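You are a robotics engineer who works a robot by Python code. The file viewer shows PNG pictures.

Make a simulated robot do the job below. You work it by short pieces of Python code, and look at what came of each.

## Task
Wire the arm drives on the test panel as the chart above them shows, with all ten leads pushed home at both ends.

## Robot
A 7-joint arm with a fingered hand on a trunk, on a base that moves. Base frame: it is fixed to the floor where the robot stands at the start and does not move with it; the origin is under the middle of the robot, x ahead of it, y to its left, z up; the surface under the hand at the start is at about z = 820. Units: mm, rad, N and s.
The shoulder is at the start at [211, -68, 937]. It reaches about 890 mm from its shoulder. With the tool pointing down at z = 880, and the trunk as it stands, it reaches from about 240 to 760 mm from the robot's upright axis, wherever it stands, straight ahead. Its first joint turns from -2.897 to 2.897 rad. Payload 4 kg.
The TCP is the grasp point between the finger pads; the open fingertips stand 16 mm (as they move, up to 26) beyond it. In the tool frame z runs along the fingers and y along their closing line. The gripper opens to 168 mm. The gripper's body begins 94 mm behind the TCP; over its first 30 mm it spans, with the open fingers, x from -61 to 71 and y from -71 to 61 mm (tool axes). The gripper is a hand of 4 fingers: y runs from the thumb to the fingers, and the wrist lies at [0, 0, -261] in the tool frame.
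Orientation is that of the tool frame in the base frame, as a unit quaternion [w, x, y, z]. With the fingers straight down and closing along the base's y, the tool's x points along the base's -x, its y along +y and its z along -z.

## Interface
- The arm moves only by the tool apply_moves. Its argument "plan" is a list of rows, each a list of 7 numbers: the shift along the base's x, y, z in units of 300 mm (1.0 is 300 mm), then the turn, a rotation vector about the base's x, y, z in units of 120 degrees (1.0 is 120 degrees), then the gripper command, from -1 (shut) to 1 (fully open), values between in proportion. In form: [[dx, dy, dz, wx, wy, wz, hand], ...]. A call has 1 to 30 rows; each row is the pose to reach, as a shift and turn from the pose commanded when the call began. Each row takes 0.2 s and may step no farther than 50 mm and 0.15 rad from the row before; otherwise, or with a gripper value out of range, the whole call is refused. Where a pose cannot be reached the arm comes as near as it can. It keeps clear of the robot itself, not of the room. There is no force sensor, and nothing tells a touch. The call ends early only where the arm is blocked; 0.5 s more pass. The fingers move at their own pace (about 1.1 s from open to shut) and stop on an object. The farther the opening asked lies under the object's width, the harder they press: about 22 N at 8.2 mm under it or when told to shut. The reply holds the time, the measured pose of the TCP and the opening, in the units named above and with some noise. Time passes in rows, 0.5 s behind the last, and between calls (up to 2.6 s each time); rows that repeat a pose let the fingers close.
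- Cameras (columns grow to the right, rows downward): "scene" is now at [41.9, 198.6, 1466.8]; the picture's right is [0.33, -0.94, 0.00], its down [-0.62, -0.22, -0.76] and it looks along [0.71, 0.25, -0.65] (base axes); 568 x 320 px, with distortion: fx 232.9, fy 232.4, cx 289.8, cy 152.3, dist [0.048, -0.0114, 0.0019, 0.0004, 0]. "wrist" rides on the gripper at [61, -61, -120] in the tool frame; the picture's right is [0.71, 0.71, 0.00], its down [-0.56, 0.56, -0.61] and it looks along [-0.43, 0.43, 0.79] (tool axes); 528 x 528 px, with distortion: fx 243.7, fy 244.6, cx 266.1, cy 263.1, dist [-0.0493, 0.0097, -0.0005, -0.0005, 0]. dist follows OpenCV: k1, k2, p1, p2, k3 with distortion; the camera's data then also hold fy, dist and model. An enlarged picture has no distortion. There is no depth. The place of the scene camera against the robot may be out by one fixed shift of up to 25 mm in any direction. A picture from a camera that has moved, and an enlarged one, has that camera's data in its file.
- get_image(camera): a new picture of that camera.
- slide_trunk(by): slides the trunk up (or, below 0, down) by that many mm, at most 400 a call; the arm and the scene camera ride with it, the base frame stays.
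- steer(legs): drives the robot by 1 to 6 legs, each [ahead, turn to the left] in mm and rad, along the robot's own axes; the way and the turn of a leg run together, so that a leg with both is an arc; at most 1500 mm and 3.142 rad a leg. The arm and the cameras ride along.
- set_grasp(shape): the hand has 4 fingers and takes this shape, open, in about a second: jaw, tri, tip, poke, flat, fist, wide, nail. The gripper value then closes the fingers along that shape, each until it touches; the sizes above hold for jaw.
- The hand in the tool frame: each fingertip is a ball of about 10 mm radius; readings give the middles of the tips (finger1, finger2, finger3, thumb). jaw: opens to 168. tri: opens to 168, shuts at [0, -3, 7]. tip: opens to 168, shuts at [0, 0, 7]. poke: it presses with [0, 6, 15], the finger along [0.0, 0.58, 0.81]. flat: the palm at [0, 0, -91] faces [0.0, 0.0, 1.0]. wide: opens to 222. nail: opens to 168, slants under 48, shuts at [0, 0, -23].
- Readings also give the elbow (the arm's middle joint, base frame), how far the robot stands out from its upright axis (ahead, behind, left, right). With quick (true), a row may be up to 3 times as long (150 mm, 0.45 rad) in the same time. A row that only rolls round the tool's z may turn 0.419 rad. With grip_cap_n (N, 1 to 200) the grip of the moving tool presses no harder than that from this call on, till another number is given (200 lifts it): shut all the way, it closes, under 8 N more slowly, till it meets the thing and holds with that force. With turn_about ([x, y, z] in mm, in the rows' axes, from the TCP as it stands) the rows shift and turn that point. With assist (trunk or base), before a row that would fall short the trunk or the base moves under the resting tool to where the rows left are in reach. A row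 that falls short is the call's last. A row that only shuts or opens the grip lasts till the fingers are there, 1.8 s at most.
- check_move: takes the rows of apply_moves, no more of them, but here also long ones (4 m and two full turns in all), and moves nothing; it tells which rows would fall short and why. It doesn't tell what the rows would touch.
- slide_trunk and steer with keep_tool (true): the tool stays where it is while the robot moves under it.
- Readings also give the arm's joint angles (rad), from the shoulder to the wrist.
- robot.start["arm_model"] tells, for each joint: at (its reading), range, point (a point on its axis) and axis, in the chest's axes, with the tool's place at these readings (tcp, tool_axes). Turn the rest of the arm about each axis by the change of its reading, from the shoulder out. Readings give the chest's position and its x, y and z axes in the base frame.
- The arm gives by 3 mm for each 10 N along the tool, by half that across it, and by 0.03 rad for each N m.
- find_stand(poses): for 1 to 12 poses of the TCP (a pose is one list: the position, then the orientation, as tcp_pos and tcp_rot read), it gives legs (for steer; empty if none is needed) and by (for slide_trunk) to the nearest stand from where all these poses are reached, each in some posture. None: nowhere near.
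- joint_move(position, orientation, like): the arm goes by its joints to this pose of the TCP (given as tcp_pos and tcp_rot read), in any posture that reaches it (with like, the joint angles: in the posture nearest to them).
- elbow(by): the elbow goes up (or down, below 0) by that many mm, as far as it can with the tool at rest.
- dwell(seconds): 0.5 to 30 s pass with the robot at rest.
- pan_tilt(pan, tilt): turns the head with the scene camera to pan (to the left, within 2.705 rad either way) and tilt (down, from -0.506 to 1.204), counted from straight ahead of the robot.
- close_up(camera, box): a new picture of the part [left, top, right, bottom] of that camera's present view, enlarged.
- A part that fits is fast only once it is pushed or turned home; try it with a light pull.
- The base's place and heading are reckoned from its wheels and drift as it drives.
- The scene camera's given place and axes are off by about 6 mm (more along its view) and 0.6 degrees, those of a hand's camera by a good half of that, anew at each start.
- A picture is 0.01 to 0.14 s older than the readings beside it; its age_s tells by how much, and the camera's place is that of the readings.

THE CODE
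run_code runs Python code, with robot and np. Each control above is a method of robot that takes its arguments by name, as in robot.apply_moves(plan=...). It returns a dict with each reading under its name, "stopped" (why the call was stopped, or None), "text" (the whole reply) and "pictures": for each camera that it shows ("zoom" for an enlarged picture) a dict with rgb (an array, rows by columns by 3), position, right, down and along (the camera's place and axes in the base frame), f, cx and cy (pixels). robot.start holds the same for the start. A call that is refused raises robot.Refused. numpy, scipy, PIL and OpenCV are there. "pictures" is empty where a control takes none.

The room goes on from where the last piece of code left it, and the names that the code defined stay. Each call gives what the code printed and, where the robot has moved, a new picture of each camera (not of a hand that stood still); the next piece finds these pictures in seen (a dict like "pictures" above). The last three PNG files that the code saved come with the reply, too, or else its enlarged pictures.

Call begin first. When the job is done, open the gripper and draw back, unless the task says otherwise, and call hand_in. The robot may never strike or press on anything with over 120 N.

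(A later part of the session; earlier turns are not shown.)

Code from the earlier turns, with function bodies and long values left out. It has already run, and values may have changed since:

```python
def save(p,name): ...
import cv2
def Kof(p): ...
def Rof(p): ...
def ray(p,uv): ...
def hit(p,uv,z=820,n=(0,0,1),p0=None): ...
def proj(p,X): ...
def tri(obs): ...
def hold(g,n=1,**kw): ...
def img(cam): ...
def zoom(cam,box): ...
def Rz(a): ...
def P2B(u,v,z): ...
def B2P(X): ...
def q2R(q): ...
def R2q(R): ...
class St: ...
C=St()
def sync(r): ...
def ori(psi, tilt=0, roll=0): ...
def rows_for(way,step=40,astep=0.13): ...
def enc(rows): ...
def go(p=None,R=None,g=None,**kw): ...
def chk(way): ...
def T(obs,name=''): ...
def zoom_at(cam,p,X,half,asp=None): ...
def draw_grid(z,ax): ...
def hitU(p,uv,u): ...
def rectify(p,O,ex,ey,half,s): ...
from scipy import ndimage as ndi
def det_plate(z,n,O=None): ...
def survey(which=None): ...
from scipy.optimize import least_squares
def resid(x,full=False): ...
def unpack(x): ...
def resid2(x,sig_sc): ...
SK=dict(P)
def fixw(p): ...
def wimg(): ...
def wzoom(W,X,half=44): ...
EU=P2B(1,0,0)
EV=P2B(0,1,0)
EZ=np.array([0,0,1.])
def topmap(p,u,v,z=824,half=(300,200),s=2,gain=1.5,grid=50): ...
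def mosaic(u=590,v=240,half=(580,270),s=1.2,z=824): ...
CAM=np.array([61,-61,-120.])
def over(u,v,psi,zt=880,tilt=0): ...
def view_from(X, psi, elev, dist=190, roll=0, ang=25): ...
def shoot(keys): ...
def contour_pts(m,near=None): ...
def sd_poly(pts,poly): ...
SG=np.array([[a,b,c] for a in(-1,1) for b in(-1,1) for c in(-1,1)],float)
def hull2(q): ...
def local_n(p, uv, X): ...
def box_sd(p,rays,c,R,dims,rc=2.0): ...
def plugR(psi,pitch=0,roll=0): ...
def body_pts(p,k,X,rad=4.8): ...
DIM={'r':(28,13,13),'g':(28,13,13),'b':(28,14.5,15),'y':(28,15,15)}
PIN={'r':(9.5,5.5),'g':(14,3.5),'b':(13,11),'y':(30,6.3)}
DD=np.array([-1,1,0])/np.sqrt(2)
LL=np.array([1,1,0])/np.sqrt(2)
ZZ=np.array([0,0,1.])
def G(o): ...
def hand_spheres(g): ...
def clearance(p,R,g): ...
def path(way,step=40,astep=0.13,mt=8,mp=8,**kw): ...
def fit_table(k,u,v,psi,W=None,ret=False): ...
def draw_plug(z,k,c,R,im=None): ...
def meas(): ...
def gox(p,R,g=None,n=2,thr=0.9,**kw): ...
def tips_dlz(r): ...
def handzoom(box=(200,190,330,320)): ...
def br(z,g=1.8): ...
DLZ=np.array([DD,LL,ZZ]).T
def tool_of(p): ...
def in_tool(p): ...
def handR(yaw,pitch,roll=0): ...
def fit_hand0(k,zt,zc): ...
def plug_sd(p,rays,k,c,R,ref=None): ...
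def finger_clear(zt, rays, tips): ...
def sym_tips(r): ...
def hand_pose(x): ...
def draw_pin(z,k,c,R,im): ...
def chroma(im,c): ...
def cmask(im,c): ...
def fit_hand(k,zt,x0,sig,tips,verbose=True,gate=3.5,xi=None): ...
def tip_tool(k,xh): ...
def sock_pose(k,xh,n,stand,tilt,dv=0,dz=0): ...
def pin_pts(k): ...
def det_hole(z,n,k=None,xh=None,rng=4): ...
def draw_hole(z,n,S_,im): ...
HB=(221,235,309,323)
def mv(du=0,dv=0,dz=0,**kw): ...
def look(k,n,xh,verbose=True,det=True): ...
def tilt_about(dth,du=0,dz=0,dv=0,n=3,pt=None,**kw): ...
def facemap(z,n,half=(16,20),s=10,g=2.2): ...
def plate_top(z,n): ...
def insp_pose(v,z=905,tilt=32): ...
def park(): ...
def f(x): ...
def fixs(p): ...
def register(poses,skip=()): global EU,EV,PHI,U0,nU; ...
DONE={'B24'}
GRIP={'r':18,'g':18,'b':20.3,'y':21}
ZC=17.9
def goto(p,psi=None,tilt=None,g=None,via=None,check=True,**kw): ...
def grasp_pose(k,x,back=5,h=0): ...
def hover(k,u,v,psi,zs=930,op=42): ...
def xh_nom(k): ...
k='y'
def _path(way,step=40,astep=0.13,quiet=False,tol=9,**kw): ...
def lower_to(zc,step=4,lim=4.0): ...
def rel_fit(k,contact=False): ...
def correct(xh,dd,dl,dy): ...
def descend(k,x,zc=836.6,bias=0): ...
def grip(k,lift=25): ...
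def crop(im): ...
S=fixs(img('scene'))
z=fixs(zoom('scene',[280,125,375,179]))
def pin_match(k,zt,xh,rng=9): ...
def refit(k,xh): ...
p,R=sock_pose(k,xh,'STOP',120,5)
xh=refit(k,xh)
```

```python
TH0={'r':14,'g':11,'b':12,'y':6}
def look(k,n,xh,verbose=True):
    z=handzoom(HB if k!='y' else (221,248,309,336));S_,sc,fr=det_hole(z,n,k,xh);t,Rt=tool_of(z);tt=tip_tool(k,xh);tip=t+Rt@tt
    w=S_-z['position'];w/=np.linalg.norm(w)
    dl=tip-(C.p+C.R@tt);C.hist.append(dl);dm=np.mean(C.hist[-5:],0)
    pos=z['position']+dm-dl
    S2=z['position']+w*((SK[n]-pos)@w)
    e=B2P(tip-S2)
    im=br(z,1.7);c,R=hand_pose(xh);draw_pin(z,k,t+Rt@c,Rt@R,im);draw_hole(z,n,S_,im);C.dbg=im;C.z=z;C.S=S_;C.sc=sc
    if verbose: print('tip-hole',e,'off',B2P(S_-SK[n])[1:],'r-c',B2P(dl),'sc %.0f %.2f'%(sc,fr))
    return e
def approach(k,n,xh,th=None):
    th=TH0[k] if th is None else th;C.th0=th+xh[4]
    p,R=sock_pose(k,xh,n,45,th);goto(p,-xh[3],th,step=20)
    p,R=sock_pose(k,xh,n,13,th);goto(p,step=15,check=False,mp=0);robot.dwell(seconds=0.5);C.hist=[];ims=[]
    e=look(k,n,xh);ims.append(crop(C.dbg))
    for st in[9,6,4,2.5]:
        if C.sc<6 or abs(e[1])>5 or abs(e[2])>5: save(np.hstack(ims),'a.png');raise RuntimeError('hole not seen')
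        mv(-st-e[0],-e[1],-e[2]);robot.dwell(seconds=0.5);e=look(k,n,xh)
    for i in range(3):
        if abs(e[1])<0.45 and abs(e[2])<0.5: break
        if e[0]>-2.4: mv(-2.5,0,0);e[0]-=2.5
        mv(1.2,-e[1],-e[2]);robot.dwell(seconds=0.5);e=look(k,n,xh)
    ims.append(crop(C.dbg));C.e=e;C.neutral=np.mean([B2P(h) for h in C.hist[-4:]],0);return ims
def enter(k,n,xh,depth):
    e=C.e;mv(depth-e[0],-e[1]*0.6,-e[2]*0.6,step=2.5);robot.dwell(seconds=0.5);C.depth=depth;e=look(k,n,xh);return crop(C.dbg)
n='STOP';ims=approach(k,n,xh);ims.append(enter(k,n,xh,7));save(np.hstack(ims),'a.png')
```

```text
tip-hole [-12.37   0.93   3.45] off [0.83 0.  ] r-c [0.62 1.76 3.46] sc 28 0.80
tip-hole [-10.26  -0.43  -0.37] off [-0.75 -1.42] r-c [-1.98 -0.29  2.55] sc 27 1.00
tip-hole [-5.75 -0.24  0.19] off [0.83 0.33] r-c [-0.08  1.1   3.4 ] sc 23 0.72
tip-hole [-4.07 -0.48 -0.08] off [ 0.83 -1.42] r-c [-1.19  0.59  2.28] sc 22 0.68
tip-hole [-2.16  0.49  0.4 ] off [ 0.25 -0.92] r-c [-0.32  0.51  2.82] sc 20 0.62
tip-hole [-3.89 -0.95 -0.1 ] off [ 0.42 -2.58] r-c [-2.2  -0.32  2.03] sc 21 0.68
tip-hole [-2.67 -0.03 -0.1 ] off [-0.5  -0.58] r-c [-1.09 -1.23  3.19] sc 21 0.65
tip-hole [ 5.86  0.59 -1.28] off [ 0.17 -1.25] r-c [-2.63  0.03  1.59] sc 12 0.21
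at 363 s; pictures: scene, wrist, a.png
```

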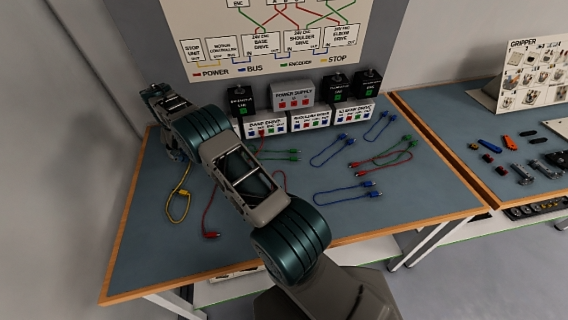

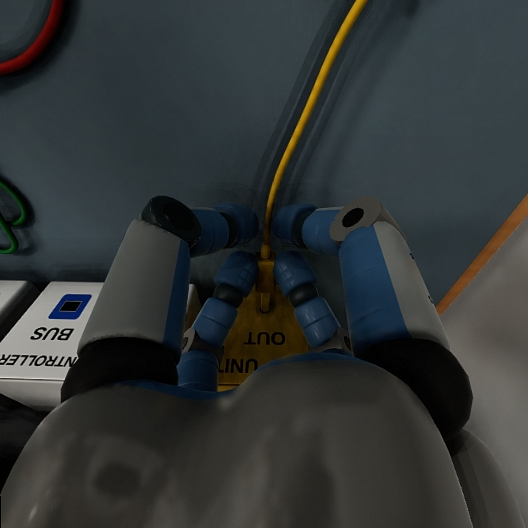

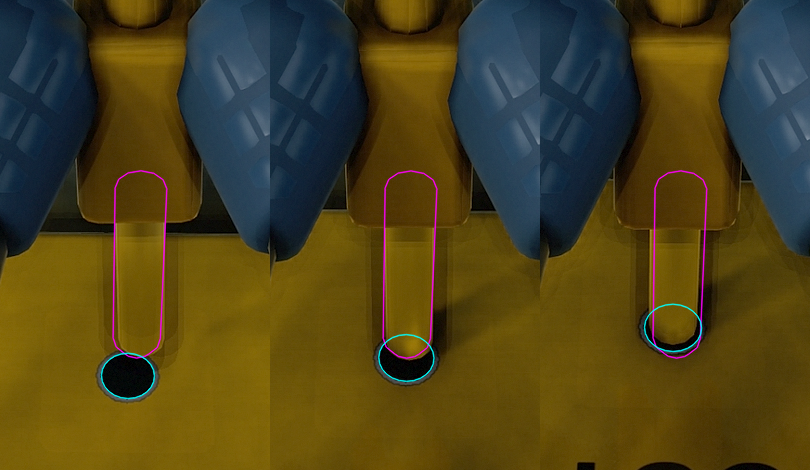

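```python
def pinch_tool(k,xh): return (GRIP[k]/2+10)/np.sqrt(2)*DD+(xh[1]-9*np.radians(xh[3]))*LL+7*ZZ
def set_bias(k,n,xh,e): C.bias=e-B2P(C.p+C.R@tip_tool(k,xh)-SK[n]);print('bias',C.bias)
def place(k,n,xh,depth,th,dz=0,m=2,dv=0):
    pt=pinch_tool(k,xh);L=(tip_tool(k,xh)-pt)@DD;hz=xh[2]-7
    tgt=SK[n]+P2B(*(np.array([depth-L,dv,hz+dz])-C.bias));P0=C.p+C.R@pt;way=[]
    for i in range(1,m+1):
        R=ori(C.psi,C.tilt+(th-C.tilt)*i/m);way.append((P0+(tgt-P0)*i/m-R@pt,R,None))
    r=path(way,mp=-9,quiet=True,tol=11);C.tilt=th;r=robot.dwell(seconds=0.5);C.last=r
    return B2P(np.array(r['tcp_pos'])-C.p)
def shot(k,n):
    z=handzoom(HB);im=br(z,2.2)
    dzp=plate_top(z,n) if n!='STOP' else 0
    return crop(draw_plug(z,k,SK[n]+dzp*EZ-14*EU,plugR(0),im))[:400]
def seat(k,n,xh,thf=24,over=4.5):
    ims=[];L=PIN[k][0];d=C.depth
    print('pivot',place(k,n,xh,d+1.5,thf,1.2,m=8));ims.append(shot(k,n))
    d+=1.5
    while d<L+over-0.1:
        d=min(d+(5 if d<L-6 else 3),L+over);e=place(k,n,xh,d,thf,1.2);print('depth',d,'r-c',e)
        if d>L-3: ims.append(shot(k,n))
        if e[0]<C.neutral[0]-6: print('resisting');break
    C.depth=d;return ims
C.bias=np.array([-1.6,0.2,0])+[0,0,0]; set_bias(k,n,xh,np.array([5.9,0.3,-0.8]))
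ims=seat(k,n,xh);save(np.hstack(ims),'a.png')
```

```text
bias [-1.62 -0.4   2.62]
pivot [-1.35 -1.01  0.92]
depth 13.5 r-c [-0.97 -0.76  1.42]
depth 18.5 r-c [-4.57 -0.4   1.32]
depth 23.5 r-c [-5.48  0.71  1.52]
depth 26.5 r-c [-3.64  0.62  1.72]
depth 29.5 r-c [-4.59  0.43  3.52]
depth 32.5 r-c [-5.15  0.74  1.22]
depth 33.5 r-c [-5.86  0.96  1.52]
at 374 s; pictures: scene, wrist, a.png
```

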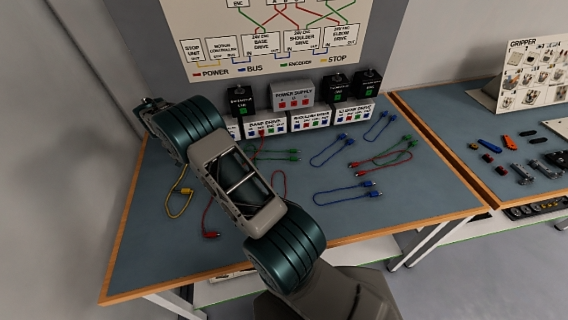

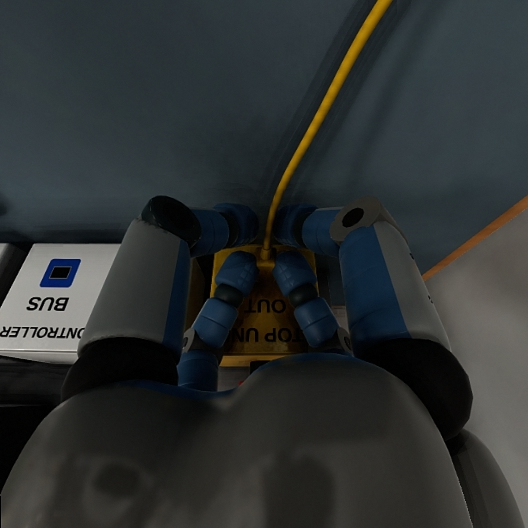

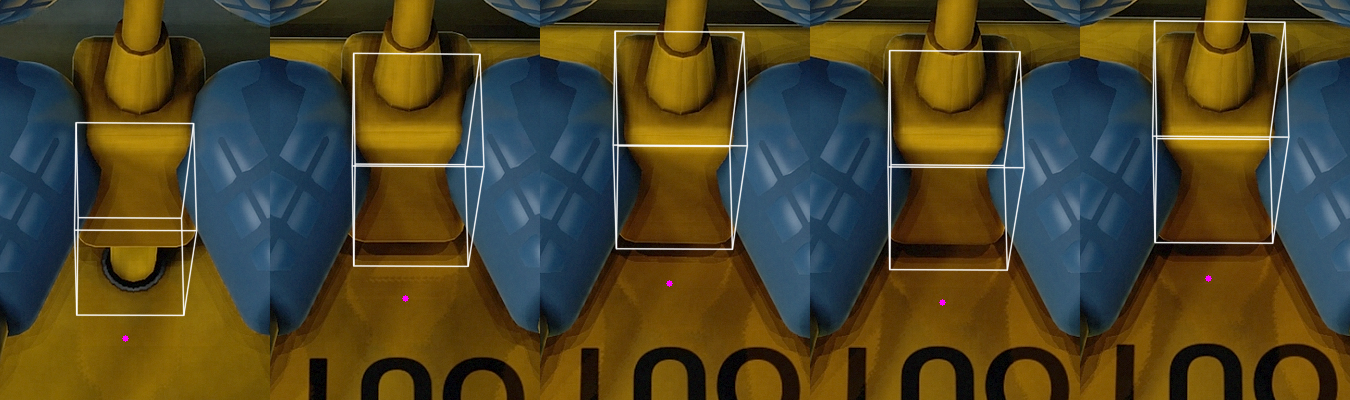

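```python
ims=[]
for d in[35,36.5]:
    print(place(k,n,xh,d,24,1.2));ims.append(shot(k,n))
def release(k,n,xh):
    e=B2P(np.array(C.last['tcp_pos'])-C.p)[0]-C.neutral[0]
    mv(min(0,e+1.0),0,-0.8,tol=11);go(g=G(GRIP[k]+14),mp=-9,quiet=True);robot.dwell(seconds=0.5);im=shot(k,n)
    path([(C.p+P2B(-6,0,12),None,None),(C.p+P2B(-22,0,40),None,None)],mp=-9,step=12,quiet=True);DONE.add(n);return im
ims.append(release(k,n,xh));save(np.hstack(ims),'a.png')
def inspect(k,n,far=True):
    # camera stays behind; hand upright and high so that the plug is seen steeply
    p=SK[n]+P2B(-72,0,105);goto(p,0,3,G(50),mp=2);robot.dwell(seconds=0.5);W=wimg();z=wzoom(W,SK[n]-14*EU)
    return z
z=inspect(k,n);save(br(z,1.6),'b.png')
```

```text
[-7.17  0.9   1.42]
[-9.16  0.11  2.72]
at 381 s; pictures: scene, wrist, a.png, b.png
```

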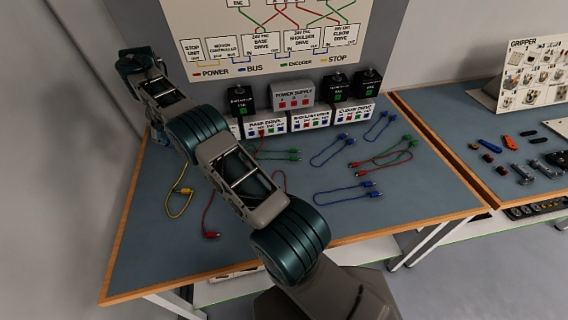

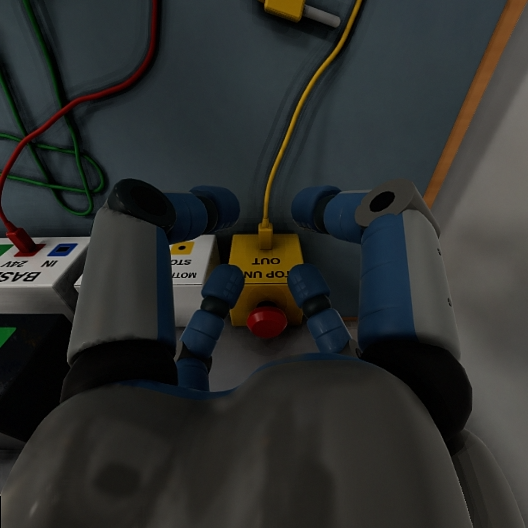

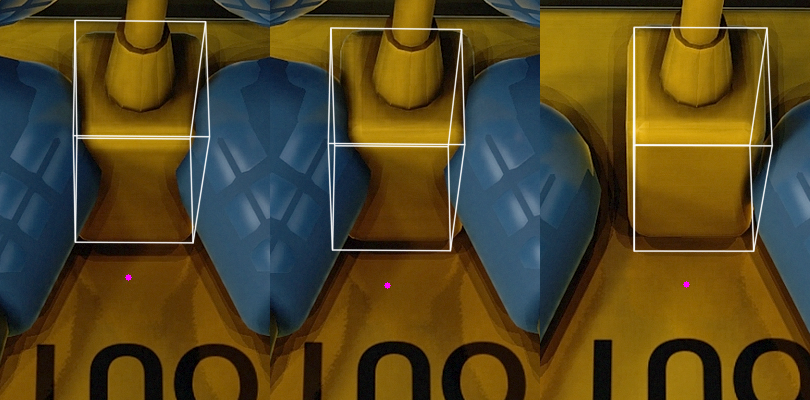

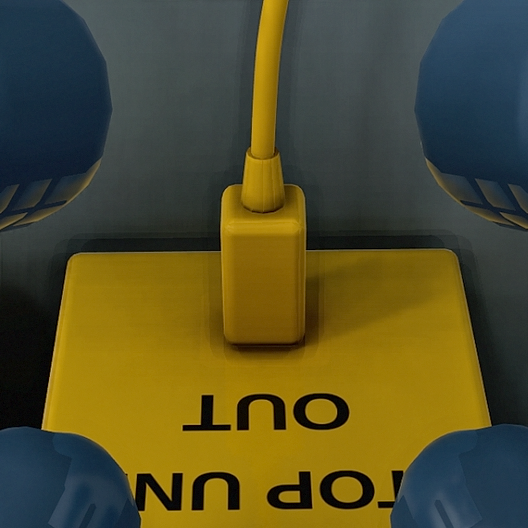

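```python
def peek(u,v,psi=0,half=90,zt=960,tilt=0,s=4):
    if C.p[2]<zt-5: goto(np.r_[C.p[:2]-EU[:2]*10,zt],mp=2)
    R=ori(psi,tilt);p=P2B(u,v,0)-R@CAM-plugR(psi)[:,0]*62;p[2]=zt
    goto(p,psi,tilt,G(130) if B2P(p)[0]<690 else G(60));robot.dwell(seconds=0.5);W=wimg();base=topmap(W,u,v,828,(half,half),s,grid=20)
    z=wzoom(W,P2B(u,v,828),90);im=topmap(z,u,v,828,(half,half),s,grid=20)
    m=rectify(dict(z,rgb=np.full_like(z['rgb'],255)),P2B(u,v,828),-EV,-EU,(half,half),s)[...,0]>254;base[m]=im[m];return base
save(peek(620,620),'a.png')
```

```text
at 384 s; pictures: scene, wrist, a.png
```

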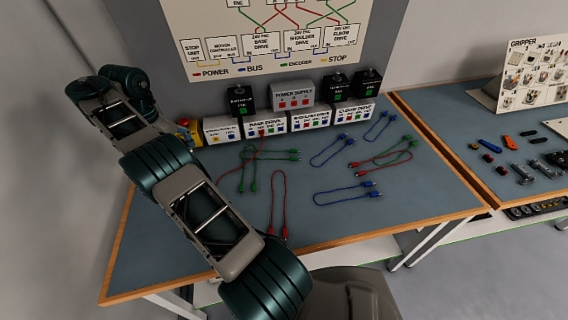

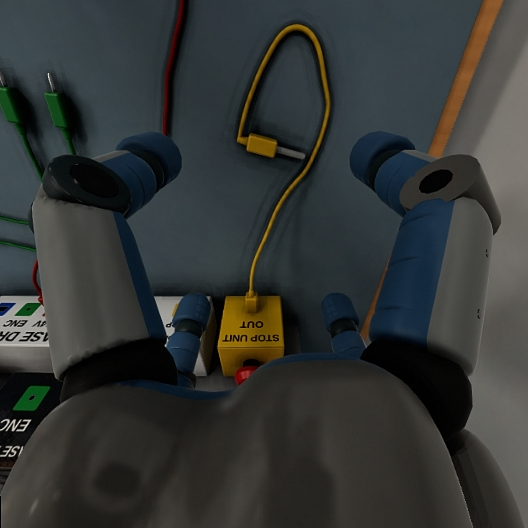

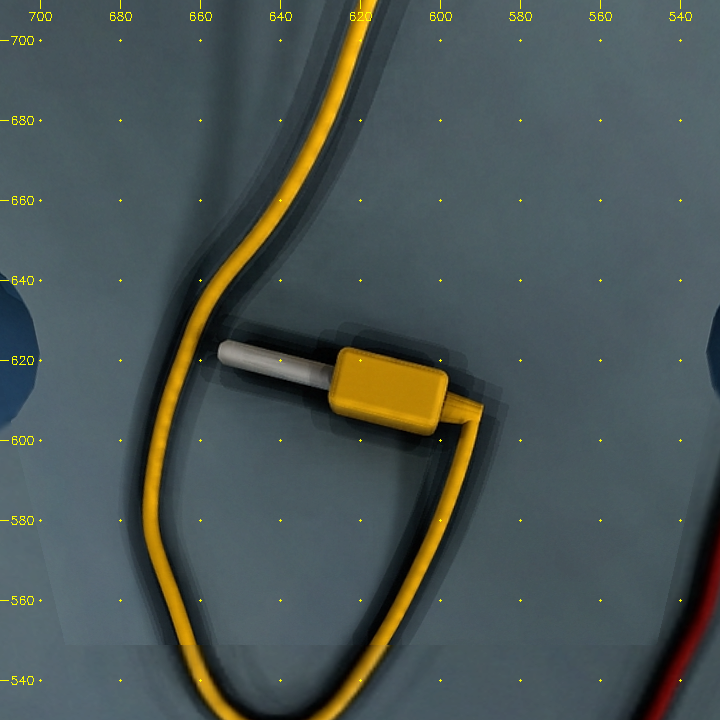

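```python
def pick(k,u,v,psi,op=36,bias=0,zs=930):
    x=hover(k,u,v,psi,zs=zs,op=op);a=crop(C.dbg)
    try: xh=descend(k,x,bias=bias)
    except RuntimeError as e: save(np.hstack([a,crop(C.dbg),crop(br(handzoom(HB)))]),'a.png');raise
    b=crop(C.dbg);xh,im=grip(k);C.pim=np.hstack([a,b,im]);return xh
k='y';xh=pick(k,612,613,77)
goto(C.p+[0,0,30]);goto(P2B(625,510,890),0,6,step=15);xh=refit(k,xh);save(np.hstack([C.pim,C.dbg]),'a.png')
```

```text
plug y [612.23 615.17  73.77] inl 0.56
hand [23.17 -1.18 28.98  2.67  0.    0.25] n 356 inl 0.61 tip [66.12  0.83 28.98]
hand [23.82 -0.22 29.73  0.1   0.   -0.  ] n 356 inl 0.55 tip [66.82 -0.15 29.73]
hand [23.71 -0.4  10.6  -0.12 -0.01 -0.  ] n 382 inl 0.73 tip [66.71 -0.49 10.6 ]
tcp z 838.6 [7.6 7.5 6.6 7.2]
[[-14.3, 13.3, 6.9], [14.3, 14.6, 6.4], [14.1, -14.9, 7.3], [-13.5, -13.4, 6.5]]
hand [20.46 -0.34 10.61 -1.24 -0.05 -0.4 ] n 173 inl 0.65 tip [63.45 -1.26 10.65]
hand [20.   -0.3  10.63 -1.63 -0.13 -0.41] n 172 inl 0.54 tip [62.98 -1.53 10.73]
pin shift px [ 4 -9] 1.7 [-0.95  0.54  0.73]
at 402 s; pictures: scene, wrist, a.png
```

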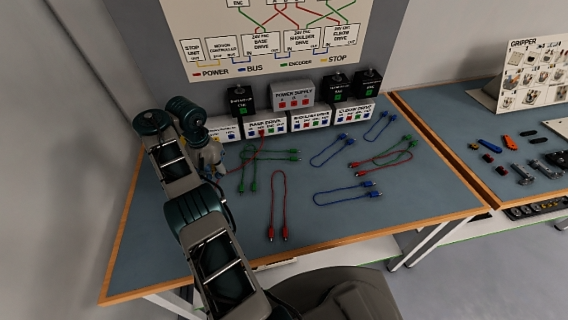

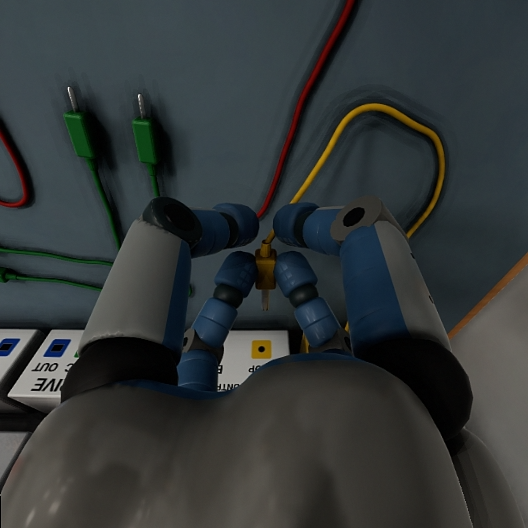

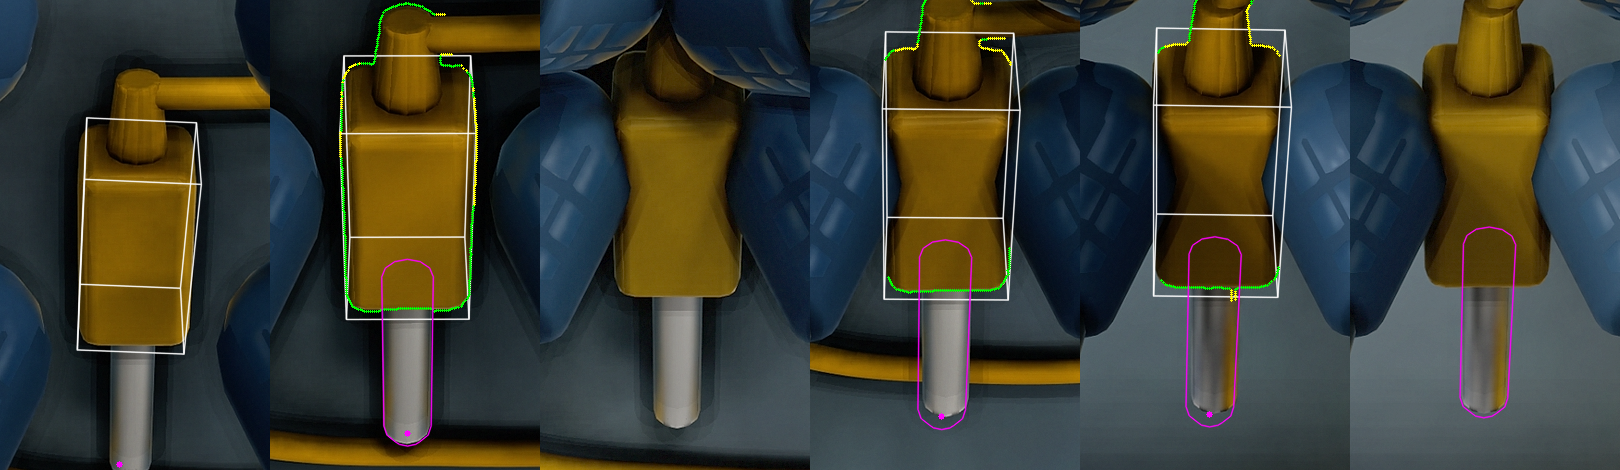

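```python
print(C.last['joint angles'],B2P(C.last['elbow']))
def refit(k,xh,sp=4):
    robot.dwell(seconds=0.5);zt=in_tool(handzoom(HB));tips=sym_tips(C.last)
    xh=fit_hand(k,zt,xh,np.array([3,2,0.1,5,0.3,1]),tips,verbose=False);a=crop(C.dbg)
    sh,sc=pin_match(k,zt,xh,15);px=proj(zt,tip_tool(k,xh))+sh
    c,R=hand_pose(xh);m=ndi.binary_closing(cmask(zt['rgb'],k),iterations=2)
    ra=ray(zt,contour_pts(m)[::2]);ra=ra[finger_clear(zt,ra,tips)>1.3];ra=ra[np.abs(plug_sd(zt,ra,k,c,R))<1.0]
    z0=ZC-DIM[k][2]/2;a_=(GRIP[k]/2+10)/np.sqrt(2);fs=0.2
    def f(x):
        c_,R_=hand_pose(x);e=plug_sd(zt,ra,k,c_,R_,c)
        zz=x[2]+(x[0]-a_)*np.tan(np.radians(x[4]))
        return np.r_[np.sign(e)*fs*np.sqrt(np.log1p((e/fs)**2))/0.6,(proj(zt,tip_tool(k,x))-px)/1.2,(zz-z0)/0.05,x[4]/sp,x[5]/1]
    x2=least_squares(lambda y:f(y-10),xh+10,diff_step=1e-4).x-10
    print('refit',x2,'shift',sh,round(sc,2),'tip',tip_tool(k,x2)@DLZ)
    c,R=hand_pose(x2);im=draw_plug(zt,k,c,R,br(zt,1.7));draw_pin(zt,k,c,R,im);C.dbg=np.hstack([a,crop(im)]);return x2
PIN['y']=(28.7,6.35)
xh=refit(k,np.array([20,-0.3,10.6,-1,0,0.]));save(C.dbg,'a.png')
```

```text
[-1.765, 1.368, 1.407, 0.073, 1.239, 1.531, -1.655] [ 357.23  489.53 1091.1 ]
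refit [20.72 -0.32 10.97 -1.19 -3.28 -0.05] shift [  3 -12] 2.09 tip [63.34 -1.21 13.41]
at 402 s; pictures: scene, wrist, a.png
```

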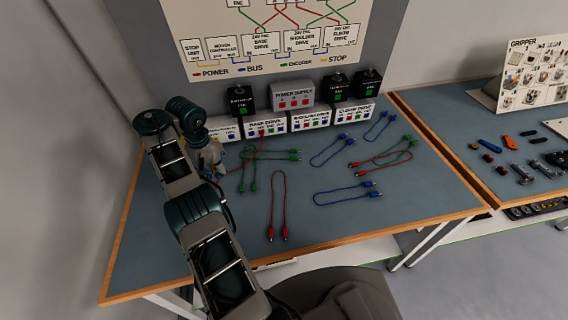

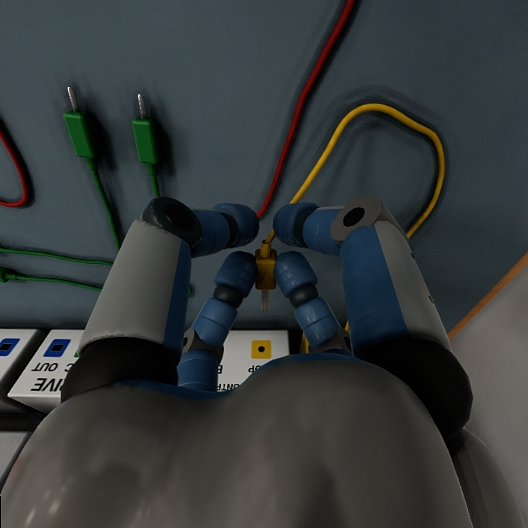

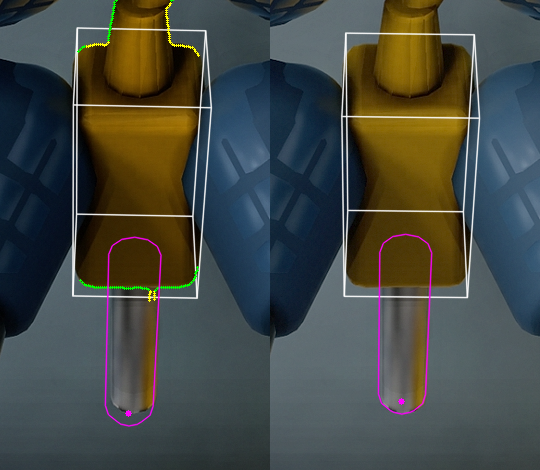

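```python
r=robot.elbow(by=250);print(r['text']);print(B2P(np.array(r['tcp_pos'])-C.p))
```

```text
time: 405.1
tcp_pos: [423.6, 688.0, 893.1]
tcp_rot: [0.046, 0.223, 0.973, 0.03]
opening: 20.1
shape: jaw
fingertips: [[19.5, -0.7, 6.9], [-0.1, 19.6, 7.8], [-19.4, 0.4, 6.6], [0.2, -20.3, 6.6]]
joint angles: [-1.525, 1.25, 0.695, 1.386, 0.044, 0.953, -0.572]
elbow: [169.5, 532.7, 1260.7]
out of reach, approached as far as the arm can: row 1
trunk travel left (down, up): [-571.0, 19.0]
robot x, y, heading: [-2.1, 245.6, 0.307]
stands out: [596.0, 263.0, 350.0, 267.0]
chest position: [-4.3, 245.5, 1082.2]
chest axes: [[0.9525, 0.3046, 0.0001], [-0.3046, 0.9525, -0.0002], [-0.0002, 0.0002, 1.0]]
head pan, tilt: [-0.201, 0.85]
[1.36 0.34 3.1 ]
at 405 s; pictures: scene, wrist
```

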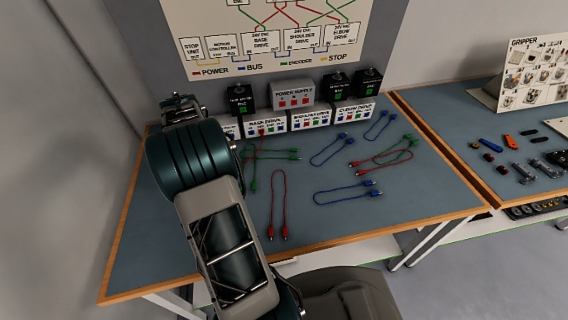

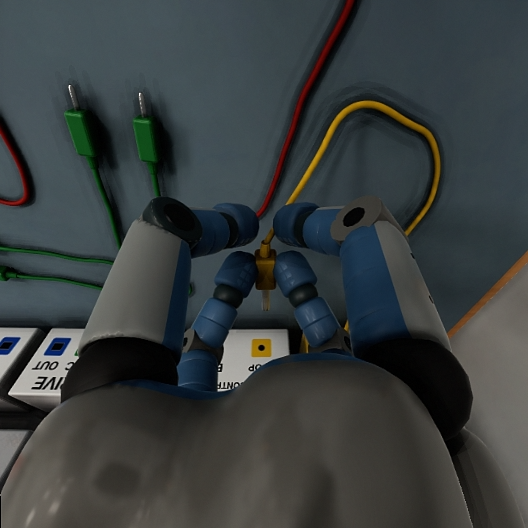

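```python
n='MCstop';ims=approach(k,n,xh,th=7);set_bias(k,n,xh,C.e);ims.append(enter(k,n,xh,7));save(np.hstack(ims),'a.png');print(C.last['joint angles'])
```

```text
tip-hole [-14.69  -1.26   2.45] off [ 1.08 -1.33] r-c [-2.32 -0.19  1.53] sc 29 1.00
tip-hole [-9.15  0.46  0.27] off [ 1.25 -1.42] r-c [-2.72  0.44  1.88] sc 27 0.86
tip-hole [-5.42 -0.58  0.29] off [0.83 0.42] r-c [-0.59 -0.53  2.98] sc 19 0.70
tip-hole [-4.05 -0.36 -0.03] off [0.58 0.  ] r-c [-1.4  -1.15  3.04] sc 21 0.67
tip-hole [-2.28  0.29  0.04] off [ 0.5  -0.42] r-c [-0.74 -0.93  2.37] sc 17 0.63
bias [-1.08 -1.44  3.02]
tip-hole [ 6.58  0.36 -0.43] off [ 1.58 -1.42] r-c [-2.62  0.37  1.96] sc 9 0.19
[-1.115, 0.843, 1.03, 0.895, 0.056, 1.098, -0.611]
at 415 s; pictures: scene, wrist, a.png
```

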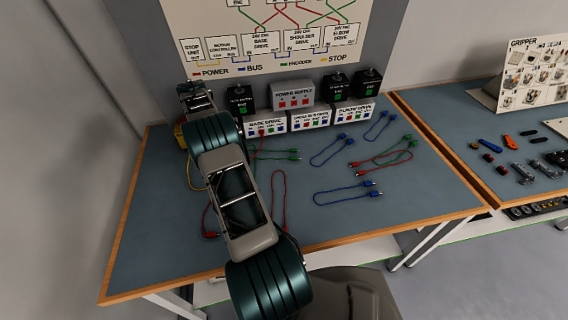

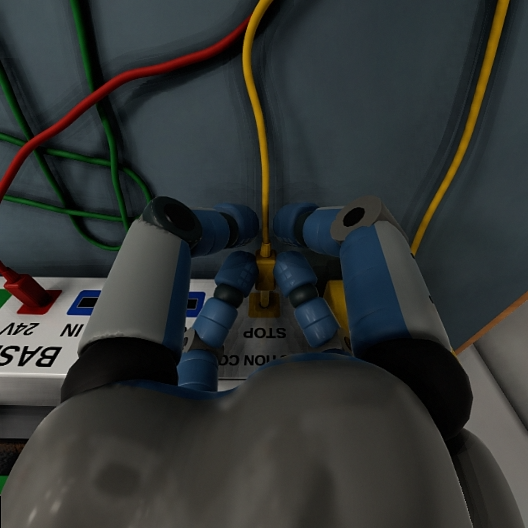

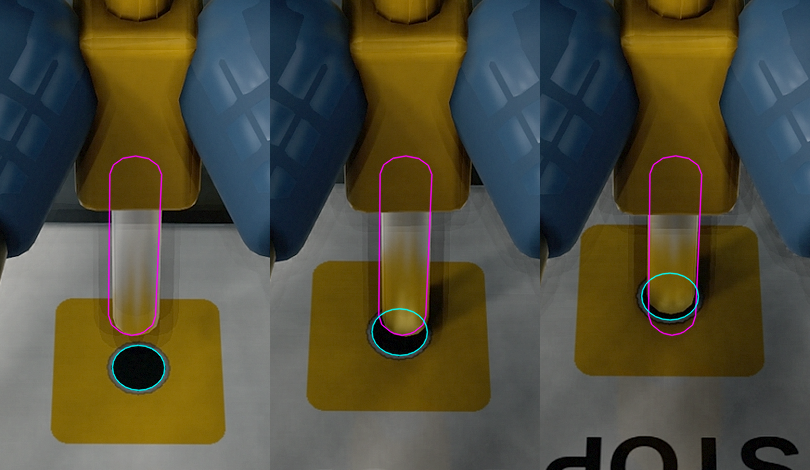

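```python
def place(k,n,xh,depth,th,dz=0,m=2,dv=0):
    pt=pinch_tool(k,xh);L=(tip_tool(k,xh)-pt)@DD;hz=ZC-DIM[k][2]/2-7
    tgt=SK[n]+P2B(*(np.array([depth-L,dv,hz+dz])-C.bias));P0=C.p+C.R@pt;way=[]
    for i in range(1,m+1):
        R=ori(C.psi,C.tilt+(th-C.tilt)*i/m);way.append((P0+(tgt-P0)*i/m-R@pt,R,None))
    r=path(way,mp=-10,quiet=True,tol=12);C.tilt=th;r=robot.dwell(seconds=0.5);C.last=r
    return B2P(np.array(r['tcp_pos'])-C.p)
def seat(k,n,xh,thf=25,over=6.5):
    ims=[];L=PIN[k][0];d=C.depth+1.5
    o=[('pivot',place(k,n,xh,d,thf,1.2,m=8))];ims.append(shot(k,n))
    while d<L+over-0.1:
        d=min(d+(5 if d<L-6 else 3),L+over);e=place(k,n,xh,d,thf,1.2);o.append((d,e))
        if d>L+1: ims.append(shot(k,n))
        if e[0]<C.neutral[0]-6.5: print('resisting');break
    print('neutral',C.neutral,*['%s %s'%(a,np.round(b,1)) for a,b in o],sep='\n')
    C.depth=d;return ims
ims=seat(k,n,xh,26);ims.append(release(k,n,xh));save(np.hstack(ims),'a.png')
goto(P2B(600,400,1020),0,10,G(40),mp=2)
def posture(like=None):
    a=np.arctan2(*(B2P(C.p)[:2]-[130,235])[::-1])
    like=like or [-a,0,0,2.0,0,1.0,float(np.clip(-0.77+a-np.radians(C.psi),-2.9,2.9))]
    r=robot.joint_move(position=[float(x) for x in C.p],orientation=R2q(C.R),like=[float(x) for x in like]);C.last=r;print(r['joint angles'],B2P(np.array(r['tcp_pos'])-C.p))
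posture()
```

```text
neutral
[-1.36 -0.54  2.57]
pivot [-0.2 -1.5  1.6]
13.5 [-0.3 -1.1  2.2]
18.5 [-2.4 -0.5  1.1]
23.5 [-5.9 -0.7  0.9]
26.5 [-4.   0.9  2.2]
29.5 [-2.9 -0.1  1.1]
32.5 [-5.3 -0.   2.4]
35.2 [-7.4  0.3  2.5]
[-0.452, 0.031, -0.119, 2.059, 0.134, 1.035, -0.511] [-0.19 -1.13  1.1 ]
at 435 s; pictures: scene, wrist, a.png
```

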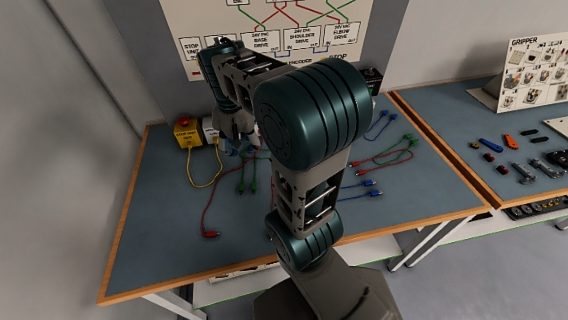

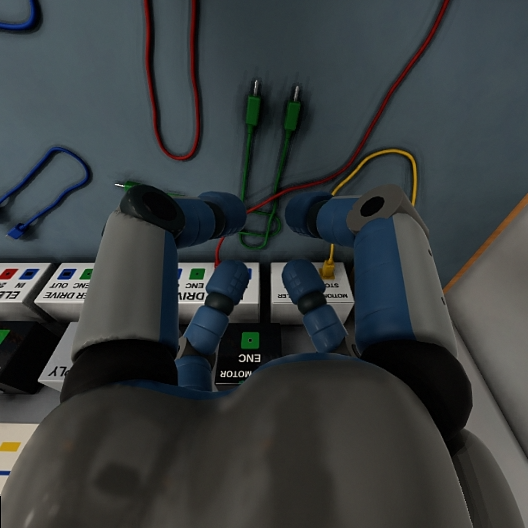

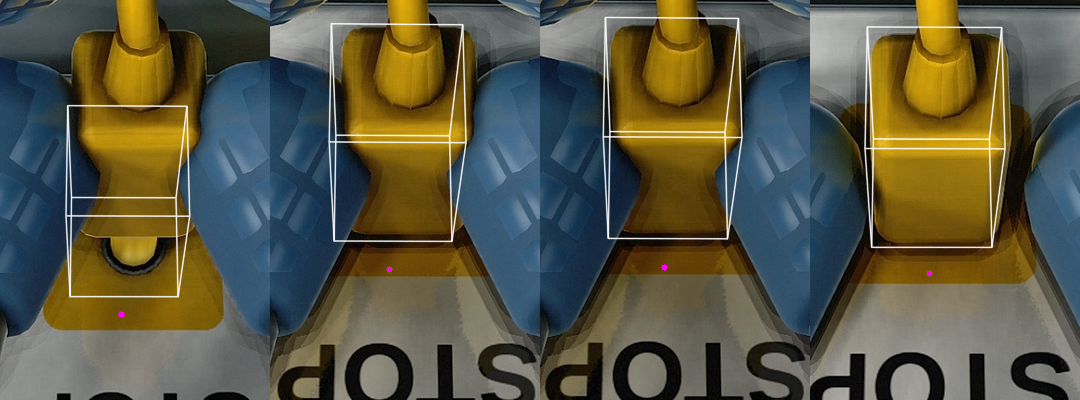

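```python
k='b';DIM['b']=(28,14.3,14.6);GRIP['b']=20
xh=pick(k,498,0,-91)
goto(C.p+[0,0,30]);xh=refit(k,xh);save(np.hstack([C.pim,C.dbg]),'a.png')
save(np.repeat((np.clip(chroma(handzoom(HB)['rgb'],'b')*600+128,0,255)).astype(np.uint8)[...,None],3,2),'b.png')
```

```text
plug b [498.99   0.99 -86.55] inl 0.59
hand [25.55 -1.68 27.92 -4.4  -0.   -0.17] n 391 inl 0.75 tip [52.47 -3.75 27.93]
hand [25.37 -0.82 28.8  -0.11 -0.   -0.01] n 427 inl 0.56 tip [52.37 -0.87 28.8 ]
hand [24.47 -1.77 10.6  -0.09 -0.01 -0.03] n 392 inl 0.69 tip [51.47 -1.81 10.6 ]
tcp z 837.4 [7.5 6.8 6.  6.8]
[[-14.2, 13.9, 7.4], [15.9, 15.5, 6.4], [14.3, -14.4, 8.0], [-13.6, -13.1, 6.0]]
hand [21.5  -0.16 10.62 -1.39 -0.07  0.17] n 203 inl 0.67 tip [48.49 -0.81 10.65]
refit [21.37 -0.24 10.67 -0.7  -0.51  0.04] shift [-7  0] 2.74 tip [48.37 -0.57 10.9 ]
at 451 s; pictures: scene, wrist, a.png, b.png
```

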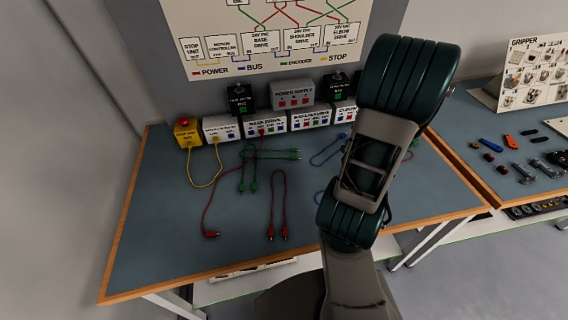

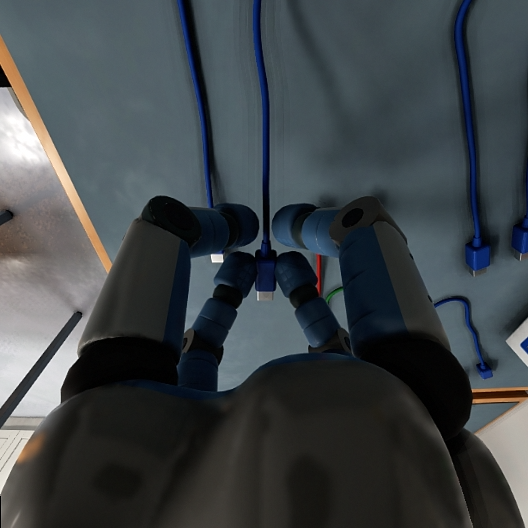

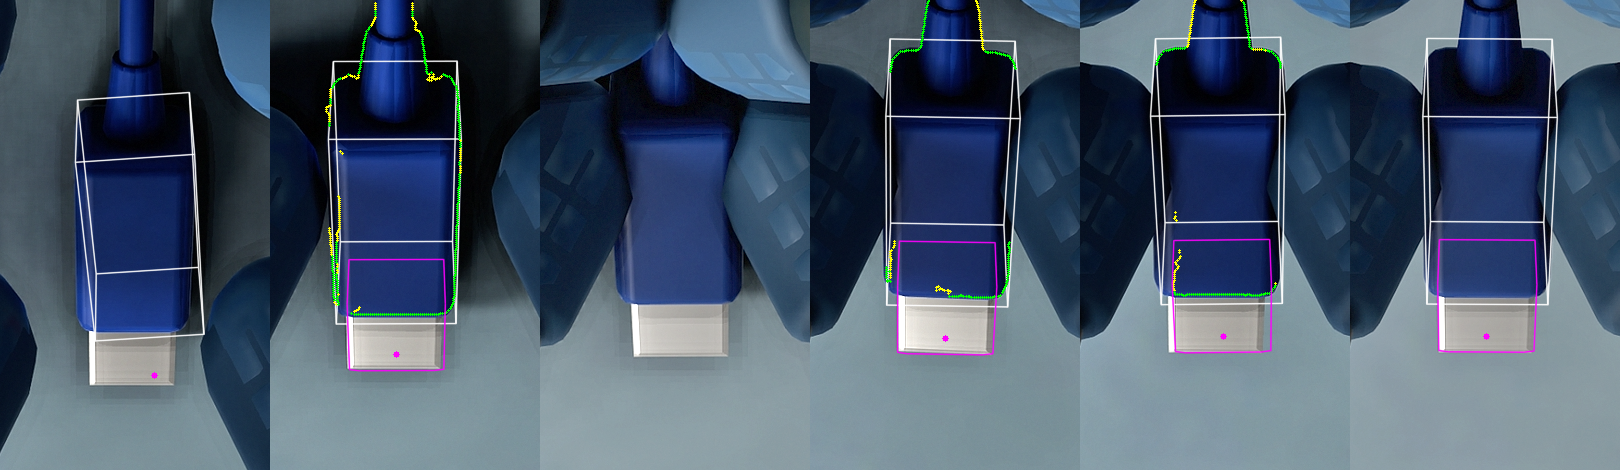

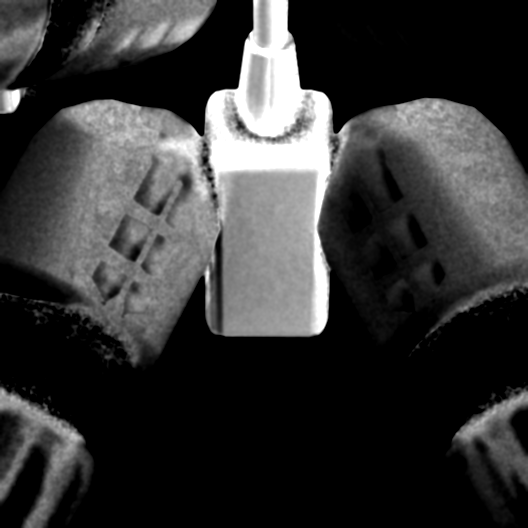

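```python
_chroma=chroma
def chroma(im,c): return _chroma(im,c)+(0.03 if c=='b' else 0)
goto(P2B(520,80,980),-50,0,step=20);goto(P2B(620,340,960),0,10,step=20);goto(P2B(650,363,900),0,12,step=15)
xh=refit(k,xh);d0=C.dbg
n='Bin';ims=approach(k,n,xh);set_bias(k,n,xh,C.e);save(np.hstack([d0]+ims),'a.png')
```

```text
refit [21.28 -0.39 10.67 -0.39 -0.54  0.09] shift [0 0] 3.07 tip [48.28 -0.57 10.92]
tip-hole [-14.04  -0.72   1.22] off [ 0.   -1.33] r-c [-1.62 -0.73  0.22] sc 32 0.70
tip-hole [-9.39  0.11  0.04] off [0.08 0.92] r-c [-1.33 -0.53  2.11] sc 29 0.65
tip-hole [-5.73 -0.25  0.35] off [ 1.5 -1. ] r-c [-1.52  0.64  0.82] sc 21 0.58
tip-hole [-4.06 -0.2   0.02] off [ 0.   -0.75] r-c [-1.72 -1.06  1.19] sc 19 0.57
tip-hole [-2.38  0.44  0.2 ] off [-0.5 -0.5] r-c [-1.29 -1.12  1.45] sc 18 0.58
bias [-1.09 -0.62  1.82]
at 467 s; pictures: scene, wrist, a.png
```

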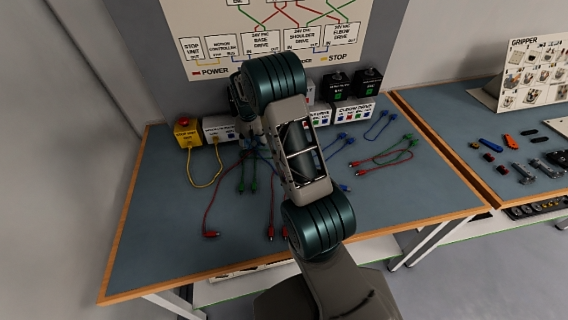

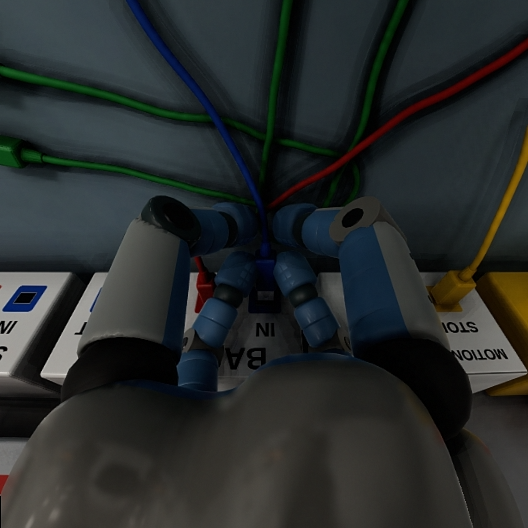

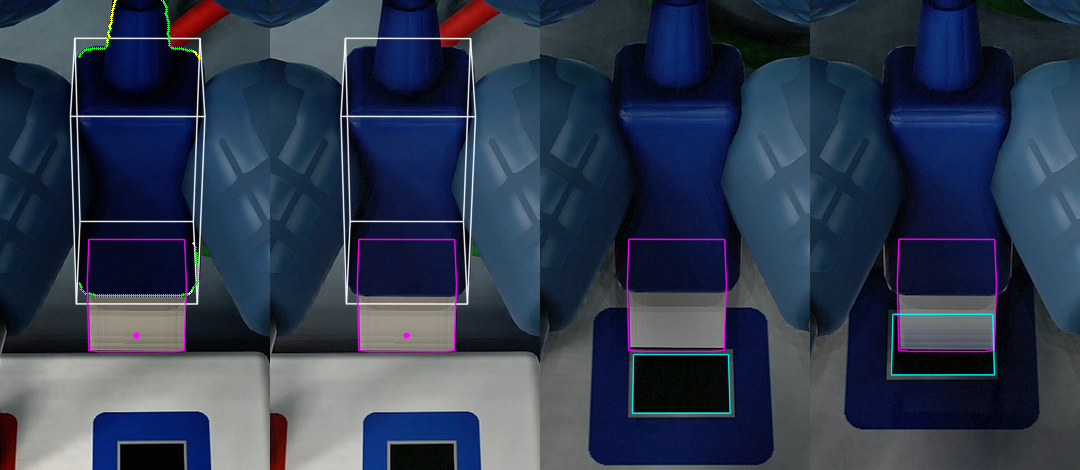

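```python
im=enter(k,n,xh,4);save(im,'a.png')
```

```text
tip-hole [ 2.79 -0.06 -1.47] off [ 0.58 -0.17] r-c [-2.74 -0.27  0.39] sc 7 0.58
at 468 s; pictures: scene, wrist, a.png
```

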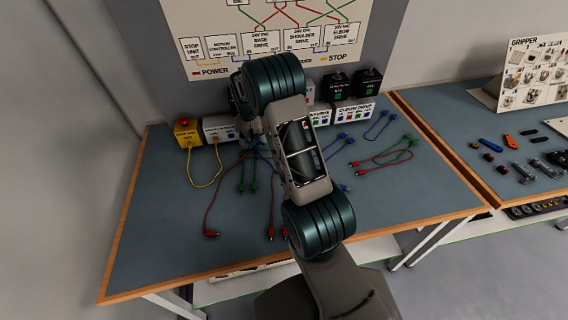

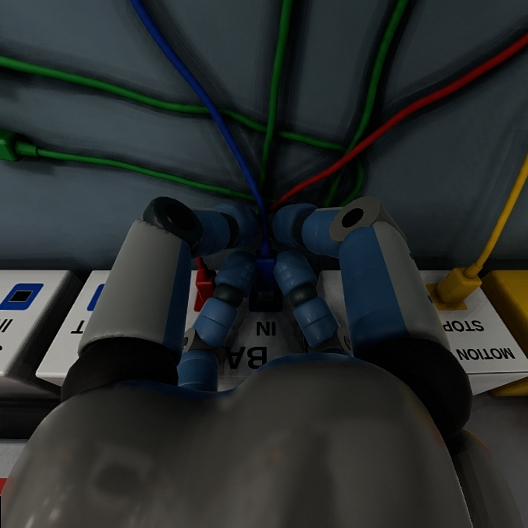

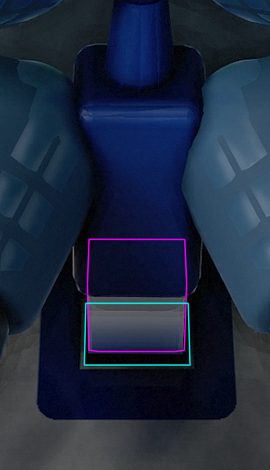

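```python
def shot2(k,n,xh):
    z=handzoom((243,268,287,312));im=br(z,2.6);t,Rt=tool_of(z);pt=plate_top(z,n);print('plate',round(pt,2),'r-c',B2P(np.array(C.last['tcp_pos'])-C.p),'platerow',proj(z,SK[n]+(12+pt)*EZ)[1].round(1));return im[:,60:470]
ims=[shot2(k,n,xh)]
for du in[-2,-2,-2]:
    mv(du,0,0);C.last=robot.dwell(seconds=0.5);ims.append(shot2(k,n,xh))
save(np.hstack(ims),'a.png')
```

```text
plate -0.1 r-c [-2.23 -0.34  0.1 ] platerow 523.6
plate -0.11 r-c [-0.27 -0.43  0.2 ] platerow 522.2
plate -0.51 r-c [ 0.19  0.32 -0.4 ] platerow 528.7
plate -3.35 r-c [ 1.13 -0.9  -0.2 ] platerow 528.7
at 472 s; pictures: scene, wrist, a.png
```

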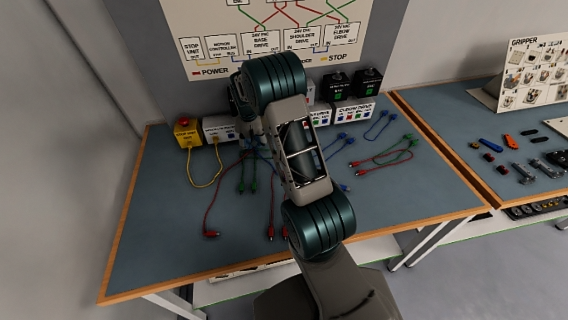

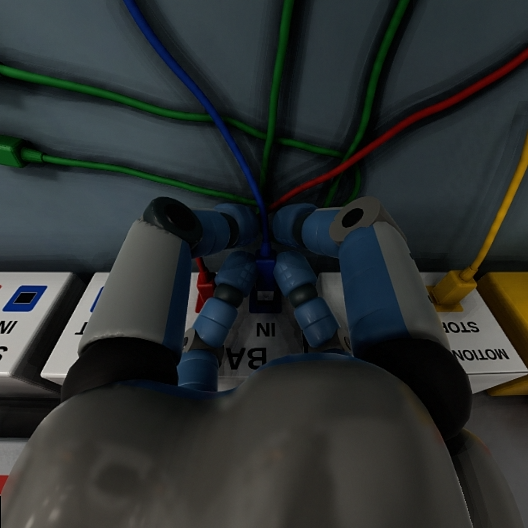

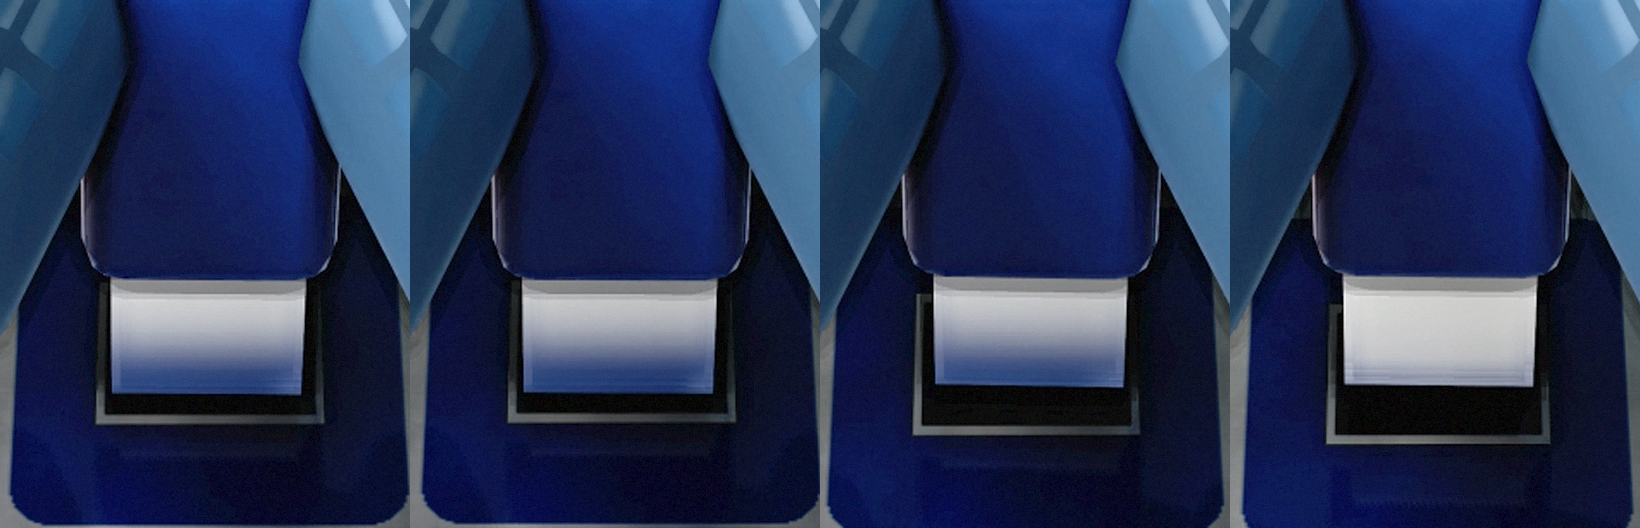

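```python
ims=[]
for du,dz in[(1.0,1.2),(3,0.3),(2.5,0.4)]:
    mv(du,0,dz);C.last=robot.dwell(seconds=0.5);e=look(k,n,xh);ims.append(shot2(k,n,xh))
save(np.hstack(ims),'a.png')
```

```text
tip-hole [-1.17 -0.13  0.92] off [ 0.08 -0.58] r-c [-0.8  -0.84  0.6 ] sc 9 0.53
plate -0.46 r-c [ 0.02 -0.02 -0.1 ] platerow 522.8
tip-hole [1.47 0.37 0.48] off [-0.67 -0.92] r-c [-1.63 -1.09 -0.18] sc 12 0.48
plate -0.75 r-c [-0.79  0.49  0.1 ] platerow 508.4
tip-hole [3.09 0.05 0.16] off [-0.33  0.5 ] r-c [-3.75 -1.09  1.31] sc 6 0.27
plate 0.67 r-c [-2.19  0.32  0.  ] platerow 497.4
at 475 s; pictures: scene, wrist, a.png
```

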